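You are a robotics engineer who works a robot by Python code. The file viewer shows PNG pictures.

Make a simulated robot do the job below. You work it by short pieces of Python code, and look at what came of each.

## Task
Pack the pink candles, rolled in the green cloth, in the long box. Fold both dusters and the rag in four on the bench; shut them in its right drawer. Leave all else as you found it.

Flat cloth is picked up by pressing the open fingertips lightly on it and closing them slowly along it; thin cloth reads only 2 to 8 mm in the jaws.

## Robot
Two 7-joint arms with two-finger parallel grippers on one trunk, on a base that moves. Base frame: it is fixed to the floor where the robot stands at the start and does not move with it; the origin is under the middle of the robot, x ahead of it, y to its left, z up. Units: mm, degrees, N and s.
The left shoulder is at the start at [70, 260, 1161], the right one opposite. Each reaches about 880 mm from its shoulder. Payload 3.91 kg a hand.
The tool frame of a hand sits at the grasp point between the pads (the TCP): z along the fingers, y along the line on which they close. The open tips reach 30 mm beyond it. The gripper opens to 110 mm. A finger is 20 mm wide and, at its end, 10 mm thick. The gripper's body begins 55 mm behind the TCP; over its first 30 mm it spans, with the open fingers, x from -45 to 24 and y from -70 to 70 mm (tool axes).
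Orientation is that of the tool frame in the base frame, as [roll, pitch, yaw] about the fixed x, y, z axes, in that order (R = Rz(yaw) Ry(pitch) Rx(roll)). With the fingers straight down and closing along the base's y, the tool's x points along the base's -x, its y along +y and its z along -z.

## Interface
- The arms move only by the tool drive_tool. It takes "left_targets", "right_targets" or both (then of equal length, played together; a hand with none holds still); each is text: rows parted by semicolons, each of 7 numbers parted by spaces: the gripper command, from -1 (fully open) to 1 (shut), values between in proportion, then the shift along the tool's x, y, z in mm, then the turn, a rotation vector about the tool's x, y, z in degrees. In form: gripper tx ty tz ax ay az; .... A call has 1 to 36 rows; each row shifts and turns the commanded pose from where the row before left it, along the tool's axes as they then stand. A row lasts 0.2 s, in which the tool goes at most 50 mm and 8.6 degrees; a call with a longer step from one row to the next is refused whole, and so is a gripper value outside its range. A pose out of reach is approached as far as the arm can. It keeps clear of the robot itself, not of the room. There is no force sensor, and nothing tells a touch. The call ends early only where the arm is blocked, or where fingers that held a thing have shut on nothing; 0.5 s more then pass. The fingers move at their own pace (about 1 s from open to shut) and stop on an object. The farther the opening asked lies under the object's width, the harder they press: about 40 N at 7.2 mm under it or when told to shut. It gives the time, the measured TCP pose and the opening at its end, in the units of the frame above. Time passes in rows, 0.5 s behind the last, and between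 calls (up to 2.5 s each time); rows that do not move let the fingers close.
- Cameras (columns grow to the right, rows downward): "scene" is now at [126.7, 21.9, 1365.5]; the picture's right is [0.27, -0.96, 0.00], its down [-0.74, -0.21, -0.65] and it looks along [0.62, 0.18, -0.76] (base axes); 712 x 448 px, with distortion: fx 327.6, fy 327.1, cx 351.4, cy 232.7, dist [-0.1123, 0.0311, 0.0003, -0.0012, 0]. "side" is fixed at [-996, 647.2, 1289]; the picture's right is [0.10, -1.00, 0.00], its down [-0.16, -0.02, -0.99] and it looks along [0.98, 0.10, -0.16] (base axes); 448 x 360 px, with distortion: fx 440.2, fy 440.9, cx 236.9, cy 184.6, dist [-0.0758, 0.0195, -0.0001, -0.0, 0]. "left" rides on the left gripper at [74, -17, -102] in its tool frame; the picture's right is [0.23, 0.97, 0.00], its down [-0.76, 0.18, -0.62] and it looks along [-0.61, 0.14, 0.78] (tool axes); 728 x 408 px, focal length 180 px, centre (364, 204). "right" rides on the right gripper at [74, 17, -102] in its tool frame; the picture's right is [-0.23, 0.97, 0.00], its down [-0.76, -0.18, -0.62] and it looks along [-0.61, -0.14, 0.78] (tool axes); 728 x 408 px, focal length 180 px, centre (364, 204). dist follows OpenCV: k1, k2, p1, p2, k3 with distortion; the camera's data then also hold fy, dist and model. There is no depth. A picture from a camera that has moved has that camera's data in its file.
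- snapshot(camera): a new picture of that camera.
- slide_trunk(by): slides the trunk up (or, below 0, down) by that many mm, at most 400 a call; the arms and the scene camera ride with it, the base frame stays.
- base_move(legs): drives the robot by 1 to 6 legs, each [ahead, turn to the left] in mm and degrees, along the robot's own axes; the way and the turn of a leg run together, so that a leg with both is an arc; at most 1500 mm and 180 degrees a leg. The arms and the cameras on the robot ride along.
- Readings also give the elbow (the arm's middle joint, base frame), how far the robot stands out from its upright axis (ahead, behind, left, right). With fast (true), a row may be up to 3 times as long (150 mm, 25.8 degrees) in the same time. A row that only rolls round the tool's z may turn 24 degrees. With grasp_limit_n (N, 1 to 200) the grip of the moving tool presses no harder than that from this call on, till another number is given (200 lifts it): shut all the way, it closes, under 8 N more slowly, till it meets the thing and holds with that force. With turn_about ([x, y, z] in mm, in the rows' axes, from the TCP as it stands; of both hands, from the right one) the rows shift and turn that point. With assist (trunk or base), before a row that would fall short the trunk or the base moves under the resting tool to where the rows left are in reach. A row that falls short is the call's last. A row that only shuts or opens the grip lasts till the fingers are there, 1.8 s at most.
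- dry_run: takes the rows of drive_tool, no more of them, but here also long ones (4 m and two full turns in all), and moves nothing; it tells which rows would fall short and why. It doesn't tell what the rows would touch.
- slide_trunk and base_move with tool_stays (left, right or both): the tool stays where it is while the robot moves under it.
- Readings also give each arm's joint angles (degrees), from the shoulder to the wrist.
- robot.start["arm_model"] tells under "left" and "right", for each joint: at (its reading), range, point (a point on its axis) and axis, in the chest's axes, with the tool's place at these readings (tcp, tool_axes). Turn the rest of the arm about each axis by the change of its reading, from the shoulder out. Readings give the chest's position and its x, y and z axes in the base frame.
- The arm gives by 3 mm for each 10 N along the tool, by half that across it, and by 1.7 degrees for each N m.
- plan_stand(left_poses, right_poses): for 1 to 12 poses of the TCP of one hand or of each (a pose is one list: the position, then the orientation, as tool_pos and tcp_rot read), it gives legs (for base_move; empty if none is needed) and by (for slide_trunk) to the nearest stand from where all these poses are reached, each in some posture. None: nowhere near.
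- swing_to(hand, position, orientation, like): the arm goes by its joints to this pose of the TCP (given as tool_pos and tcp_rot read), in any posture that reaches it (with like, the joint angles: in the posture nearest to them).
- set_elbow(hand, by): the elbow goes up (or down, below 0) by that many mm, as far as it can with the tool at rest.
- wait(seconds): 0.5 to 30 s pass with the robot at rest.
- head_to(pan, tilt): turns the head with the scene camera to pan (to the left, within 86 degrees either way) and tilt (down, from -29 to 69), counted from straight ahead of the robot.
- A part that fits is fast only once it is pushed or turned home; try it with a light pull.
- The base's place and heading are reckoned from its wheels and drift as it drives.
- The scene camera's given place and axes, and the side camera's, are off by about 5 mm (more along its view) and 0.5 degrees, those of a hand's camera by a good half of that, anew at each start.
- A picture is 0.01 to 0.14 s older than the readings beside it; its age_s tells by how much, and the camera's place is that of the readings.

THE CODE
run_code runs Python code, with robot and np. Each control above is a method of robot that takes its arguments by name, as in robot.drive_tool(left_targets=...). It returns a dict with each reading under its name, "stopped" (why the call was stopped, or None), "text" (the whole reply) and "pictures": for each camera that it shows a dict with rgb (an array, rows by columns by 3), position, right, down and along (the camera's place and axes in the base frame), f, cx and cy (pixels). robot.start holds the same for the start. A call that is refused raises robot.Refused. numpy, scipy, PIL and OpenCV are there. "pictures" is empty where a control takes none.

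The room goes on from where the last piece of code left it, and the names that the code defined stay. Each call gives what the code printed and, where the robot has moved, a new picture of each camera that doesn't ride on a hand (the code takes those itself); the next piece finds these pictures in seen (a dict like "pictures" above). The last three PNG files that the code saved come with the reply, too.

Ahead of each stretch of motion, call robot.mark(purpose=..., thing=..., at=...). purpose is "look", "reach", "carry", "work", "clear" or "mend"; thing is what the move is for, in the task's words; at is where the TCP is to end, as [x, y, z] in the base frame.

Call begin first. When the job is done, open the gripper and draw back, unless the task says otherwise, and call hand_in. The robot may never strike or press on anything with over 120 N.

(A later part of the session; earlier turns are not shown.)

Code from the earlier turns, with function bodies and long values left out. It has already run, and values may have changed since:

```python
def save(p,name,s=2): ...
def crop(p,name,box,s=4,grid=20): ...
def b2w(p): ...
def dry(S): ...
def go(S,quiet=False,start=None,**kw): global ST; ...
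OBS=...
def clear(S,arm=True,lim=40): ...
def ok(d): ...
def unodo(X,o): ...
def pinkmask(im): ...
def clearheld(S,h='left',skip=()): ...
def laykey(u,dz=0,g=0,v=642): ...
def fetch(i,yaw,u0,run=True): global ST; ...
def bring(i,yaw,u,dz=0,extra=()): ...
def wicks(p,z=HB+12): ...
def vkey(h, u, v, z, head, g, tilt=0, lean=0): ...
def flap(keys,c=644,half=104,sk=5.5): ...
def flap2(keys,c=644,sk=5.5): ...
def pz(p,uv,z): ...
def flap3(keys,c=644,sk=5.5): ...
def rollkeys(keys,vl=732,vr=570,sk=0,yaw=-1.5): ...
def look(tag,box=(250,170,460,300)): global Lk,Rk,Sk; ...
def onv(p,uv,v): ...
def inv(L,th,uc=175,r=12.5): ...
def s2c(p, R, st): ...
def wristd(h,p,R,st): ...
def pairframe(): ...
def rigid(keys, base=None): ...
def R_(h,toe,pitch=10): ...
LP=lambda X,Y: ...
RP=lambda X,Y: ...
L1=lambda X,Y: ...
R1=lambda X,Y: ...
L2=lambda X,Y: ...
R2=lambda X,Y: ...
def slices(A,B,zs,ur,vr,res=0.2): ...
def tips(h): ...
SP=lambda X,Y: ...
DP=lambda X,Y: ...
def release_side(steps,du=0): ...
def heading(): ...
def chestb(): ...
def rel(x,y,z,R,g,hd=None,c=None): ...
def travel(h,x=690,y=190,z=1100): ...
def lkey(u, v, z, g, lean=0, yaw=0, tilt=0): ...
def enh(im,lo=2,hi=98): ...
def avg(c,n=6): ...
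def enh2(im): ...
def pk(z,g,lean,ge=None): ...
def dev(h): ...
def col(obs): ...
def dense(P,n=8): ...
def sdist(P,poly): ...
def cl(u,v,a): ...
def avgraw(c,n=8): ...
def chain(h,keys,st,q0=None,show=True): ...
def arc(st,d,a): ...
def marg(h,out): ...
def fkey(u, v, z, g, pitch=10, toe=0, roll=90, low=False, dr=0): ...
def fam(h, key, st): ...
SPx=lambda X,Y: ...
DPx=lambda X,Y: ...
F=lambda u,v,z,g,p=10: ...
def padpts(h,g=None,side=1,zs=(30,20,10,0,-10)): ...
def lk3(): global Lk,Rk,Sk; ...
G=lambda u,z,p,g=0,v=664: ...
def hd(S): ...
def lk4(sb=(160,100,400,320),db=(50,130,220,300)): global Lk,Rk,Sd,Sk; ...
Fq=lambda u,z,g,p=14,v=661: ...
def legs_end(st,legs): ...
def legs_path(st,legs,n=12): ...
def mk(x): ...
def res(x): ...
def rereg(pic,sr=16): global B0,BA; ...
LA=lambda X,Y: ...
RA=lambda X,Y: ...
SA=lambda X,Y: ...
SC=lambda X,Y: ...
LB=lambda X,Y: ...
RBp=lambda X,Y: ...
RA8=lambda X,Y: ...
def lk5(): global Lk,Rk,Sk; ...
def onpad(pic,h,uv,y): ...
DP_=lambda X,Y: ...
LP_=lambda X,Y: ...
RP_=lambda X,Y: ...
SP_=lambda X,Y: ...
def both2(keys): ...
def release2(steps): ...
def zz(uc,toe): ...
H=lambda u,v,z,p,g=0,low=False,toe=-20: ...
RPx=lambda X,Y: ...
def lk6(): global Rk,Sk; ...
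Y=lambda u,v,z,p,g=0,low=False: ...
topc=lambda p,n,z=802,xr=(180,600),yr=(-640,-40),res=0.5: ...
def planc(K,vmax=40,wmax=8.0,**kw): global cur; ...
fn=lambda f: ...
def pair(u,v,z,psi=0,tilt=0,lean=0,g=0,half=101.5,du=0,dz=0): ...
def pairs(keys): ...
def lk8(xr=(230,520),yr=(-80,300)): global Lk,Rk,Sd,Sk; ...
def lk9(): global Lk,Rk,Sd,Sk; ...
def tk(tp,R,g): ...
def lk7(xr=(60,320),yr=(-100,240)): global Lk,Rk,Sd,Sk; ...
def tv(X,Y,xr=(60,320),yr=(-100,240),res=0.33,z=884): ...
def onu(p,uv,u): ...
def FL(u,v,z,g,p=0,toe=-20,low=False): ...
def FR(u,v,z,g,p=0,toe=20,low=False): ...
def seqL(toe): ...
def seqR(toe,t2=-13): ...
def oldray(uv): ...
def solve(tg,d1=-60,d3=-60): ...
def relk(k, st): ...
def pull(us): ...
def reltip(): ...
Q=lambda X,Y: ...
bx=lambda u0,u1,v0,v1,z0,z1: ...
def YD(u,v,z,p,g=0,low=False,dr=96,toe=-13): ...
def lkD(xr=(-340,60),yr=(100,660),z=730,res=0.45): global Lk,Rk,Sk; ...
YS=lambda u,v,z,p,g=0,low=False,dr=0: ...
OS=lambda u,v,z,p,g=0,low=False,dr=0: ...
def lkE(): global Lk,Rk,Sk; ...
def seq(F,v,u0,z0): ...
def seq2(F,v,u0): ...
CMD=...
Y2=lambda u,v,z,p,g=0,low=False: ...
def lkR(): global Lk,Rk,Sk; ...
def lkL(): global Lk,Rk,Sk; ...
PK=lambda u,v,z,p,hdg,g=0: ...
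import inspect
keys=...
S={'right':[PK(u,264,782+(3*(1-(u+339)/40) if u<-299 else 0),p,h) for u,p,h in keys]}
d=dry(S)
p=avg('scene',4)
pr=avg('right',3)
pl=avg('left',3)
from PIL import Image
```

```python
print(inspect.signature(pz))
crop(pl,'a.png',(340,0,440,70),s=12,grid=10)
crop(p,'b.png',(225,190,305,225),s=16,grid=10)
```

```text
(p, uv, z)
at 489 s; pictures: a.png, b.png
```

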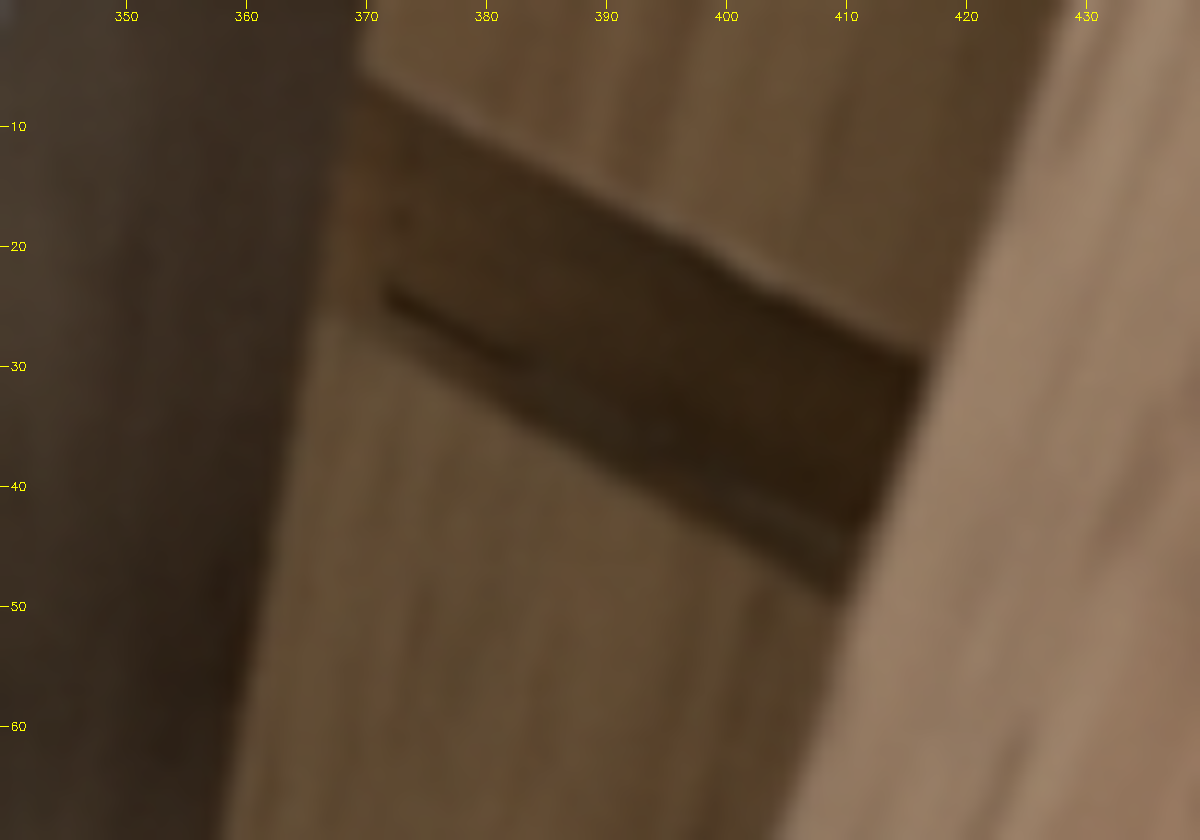

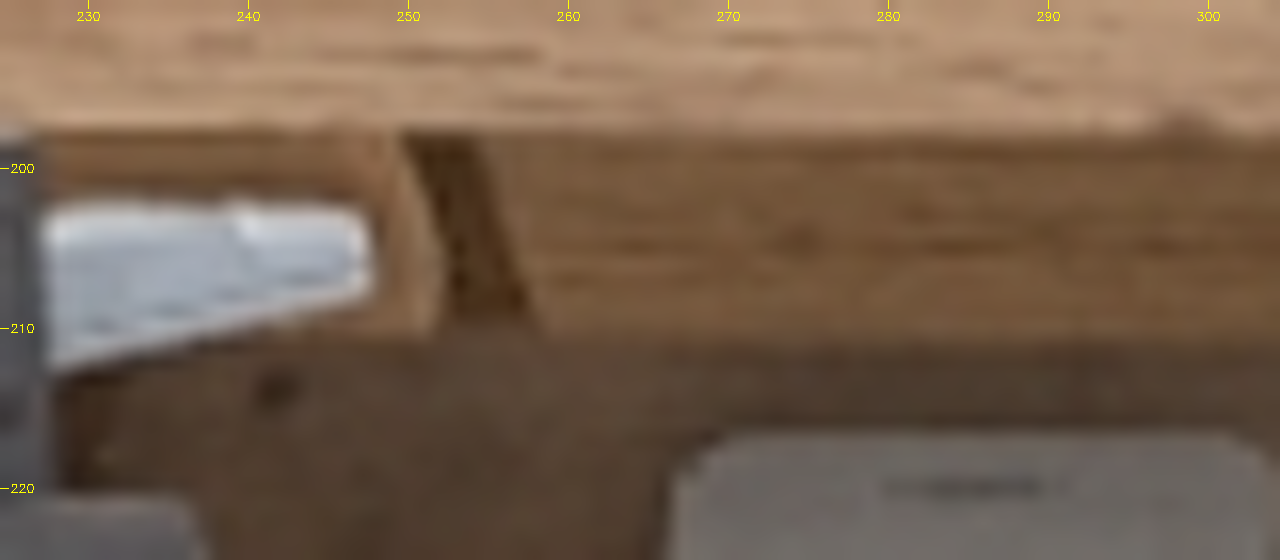

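```python
for uv in [(369.5,1),(369.2,5),(365.3,27),(361.8,45),(357.7,69)]:
    print(uv,pz(pl,uv,710))
for uv in [(243,210.7),(250,210.7),(260,210.8),(280,210.9),(300,211.2)]:
    print(uv,pz(p,uv,710))
print(CMD['left'][0],CMD['left'][1])
print(OS(-132,580,884,44,50,True))
# the drawer is shut now: drop its open boxes from the obstacle list
for k in ['panel','wallL','wallR','floor','book','cup','front','rag','yel']:
    print(k,OBS[k])
```

```text
(369.5, 1) [ 52. 649. 710.]
(369.2, 5) [ 53. 646. 710.]
(365.3, 27) [ 53. 623. 710.]
(361.8, 45) [ 52. 603. 710.]
(357.7, 69) [ 52. 571. 710.]
(243, 210.7) [ 54. 670. 710.]
(250, 210.7) [ 54. 649. 710.]
(260, 210.8) [ 54. 620. 710.]
(280, 210.9) [ 54. 563. 710.]
(300, 211.2) [ 54. 506. 710.]
[-135.5  587.8  922.1] [[ 0.2  0.7  0.7]
 [ 1.  -0.  -0.3]
 [-0.2  0.7 -0.7]]
(array([-135.5,  587.8,  922.1]), array([[ 0.2,  0.7,  0.7],
       [ 1. , -0. , -0.3],
       [-0.2,  0.7, -0.7]]), 50)
panel <function <lambda>.<locals>.<lambda> at 0x7fb94f0cbce0>
wallL <function <lambda>.<locals>.<lambda> at 0x7fb94f0c9c60>
wallR <function <lambda>.<locals>.<lambda> at 0x7fb94f0c9800>
floor <function <lambda>.<locals>.<lambda> at 0x7fb94ee0e0c0>
book <function <lambda>.<locals>.<lambda> at 0x7fb94eda58a0>
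cup <function <lambda>.<locals>.<lambda> at 0x7fb94eda6fc0>
front <function <lambda>.<locals>.<lambda> at 0x7fb94f0cae80>
rag <function <lambda>.<locals>.<lambda> at 0x7fb94ecf1620>
yel <function <lambda>.<locals>.<lambda> at 0x7fb94ecf0540>
at 489 s; pictures: none, as the robot has not moved
```

```python
for k in ['panel','wallL','wallR','floor','book','cup','front','rag','yel']: OBS.pop(k)
keys=[(45,782,5,16,0),(15,782,5,17,0),(-22,782,5,18,0),(-60,783,5,20,40),(-95,785,6,22,80),(-122,787,6,23,110),(-138,788,6,24,110)]
L=OS(-132,580,884,44,50,True)
lg=[50,50,50,70,90,110,110]
S={'right':[PK(u,264,z,p_,h,g) for u,z,p_,h,g in keys],
   'left':[(L[0]-L[1][:,2]*30*(i+1)/7,L[1],lg[i]) for i in range(7)]}
d=dry(S); print(ok(d['text']))
print(clear(S))
```

```text
7 rows: every row is in reach
True
right {'bench': (24.6, 0)} ikerr 0.0 qmin [ 17.  18. -88.  68.  45. -13. -62.] qmax [ 30.  31. -79.  98.  57. -11. -44.]
left {} ikerr 0.0 qmin [ 54.  55. -79. 131. -45. -56.  30.] qmax [ 58.  57. -76. 136. -39. -55.  39.]
None
at 489 s; pictures: scene, side
```

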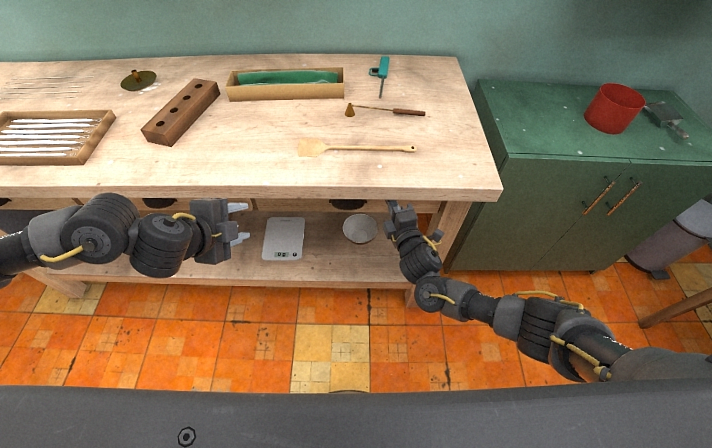

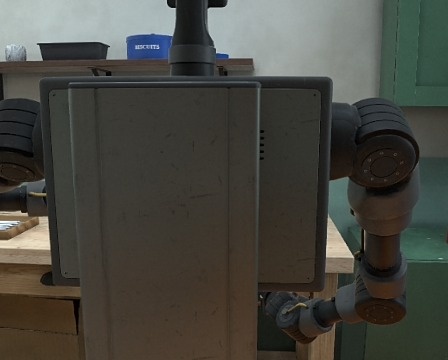

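```python
robot.mark(purpose='clear',thing='right drawer',at=b2w(S['right'][-1][0]).tolist())
r=go(S,start=CMD)
for h in S: CMD[h]=S[h][-1][:2]
p=avg('scene',6); pr=avg('right',3); pl=avg('left',3)
Image.fromarray(p['rgb'][40:260,0:520].astype(np.uint8)).resize((520*3,220*3),Image.LANCZOS).save('a.png')
crop(p,'b.png',(215,55,355,110),s=10,grid=20)
Image.fromarray(pr['rgb'].astype(np.uint8)).resize((1456,816),Image.LANCZOS).save('c.png')
```

```text
left [-155.6  595.9  942.2] z [ 69. -26. -67.] x [ 19.  97. -18.] gap 109.8 q [ 58.  56. -77. 137. -46. -56.  39.] elb [-362.  924. 1121.]
right [-166.6  253.5  789.9] z [ 91.  40. -10.] x [ 40. -91.  -0.] gap 110.0 q [ 17.  31. -90.  98.  59. -11. -62.] elb [-439.  -64.  915.]
t 491.3 stopped None chest [-620.5  359.1 1240.8]
at 491 s; pictures: scene, side, a.png, b.png, c.png
```

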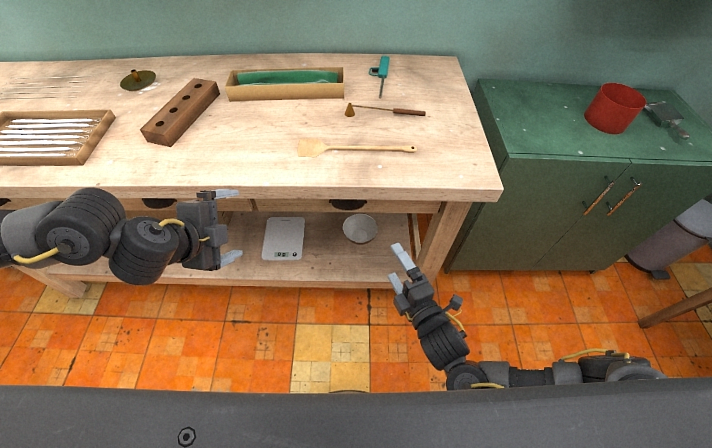

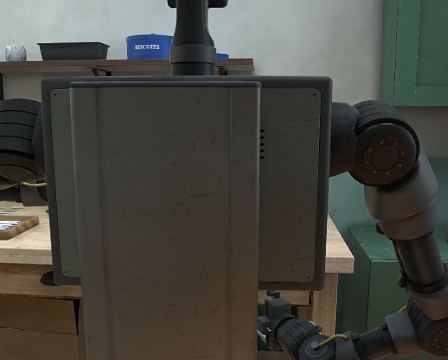

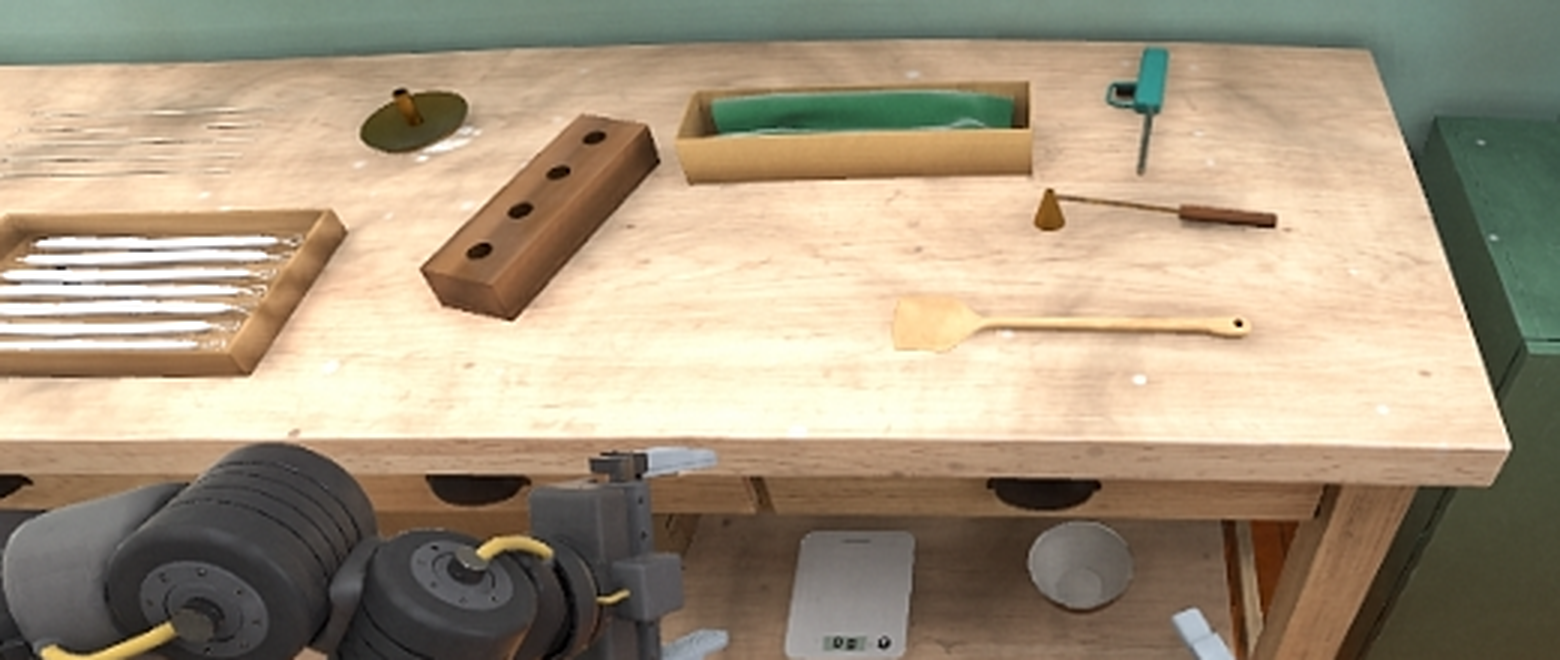

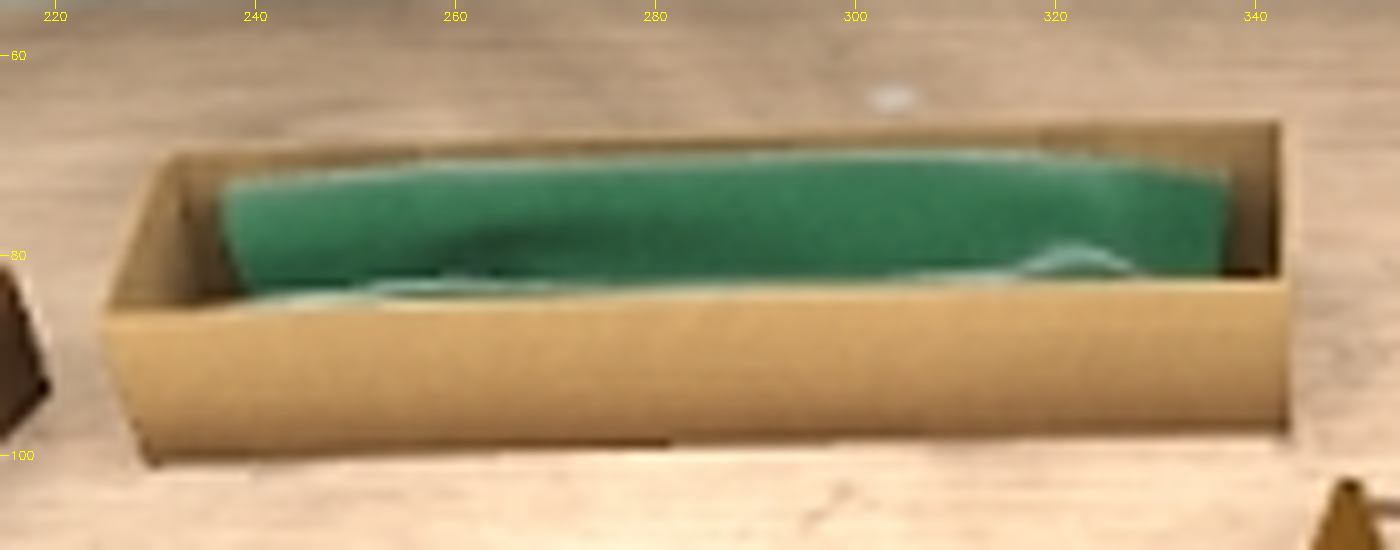

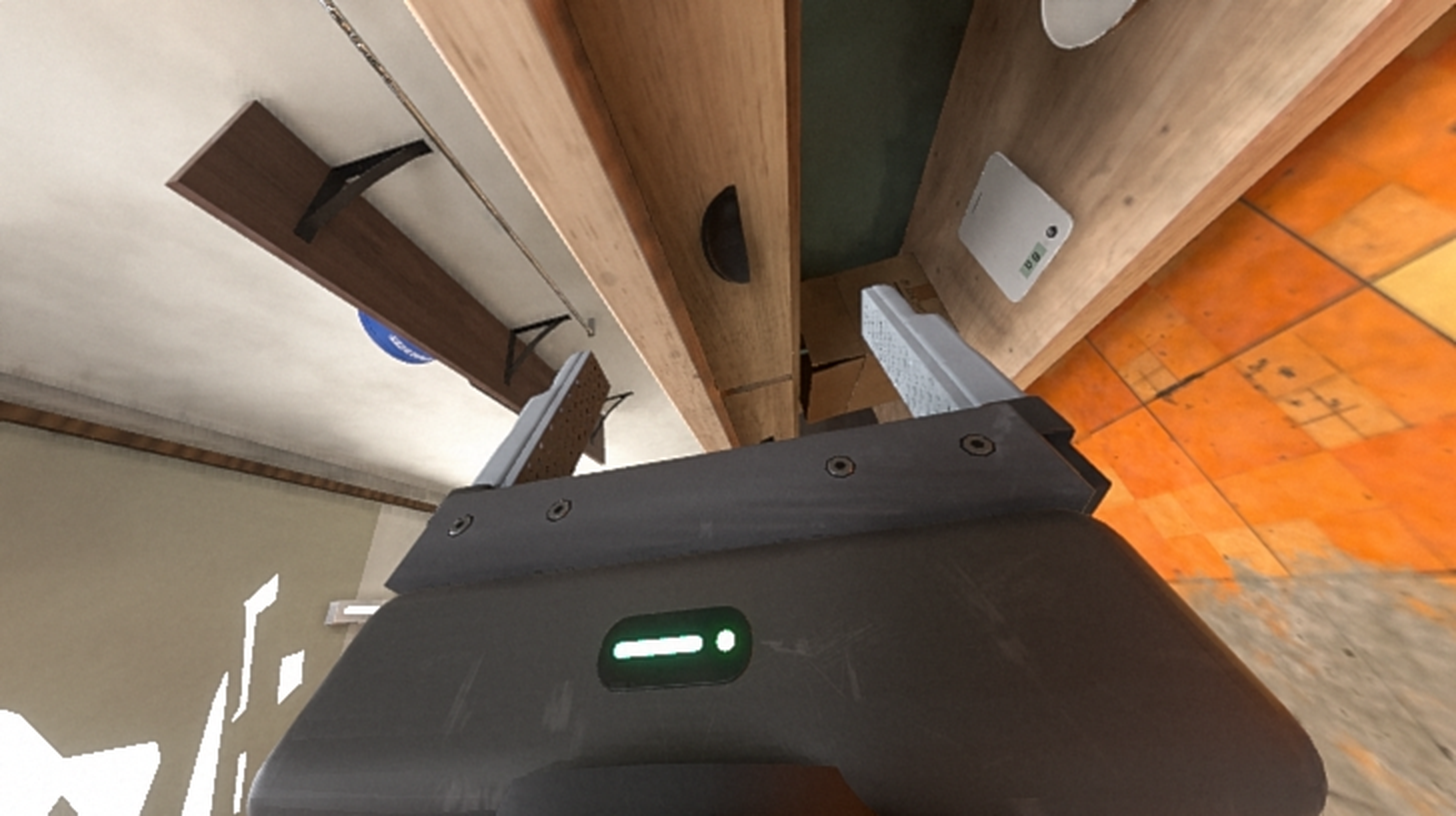

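Request:
hand_in()

```text
Handed in.
```

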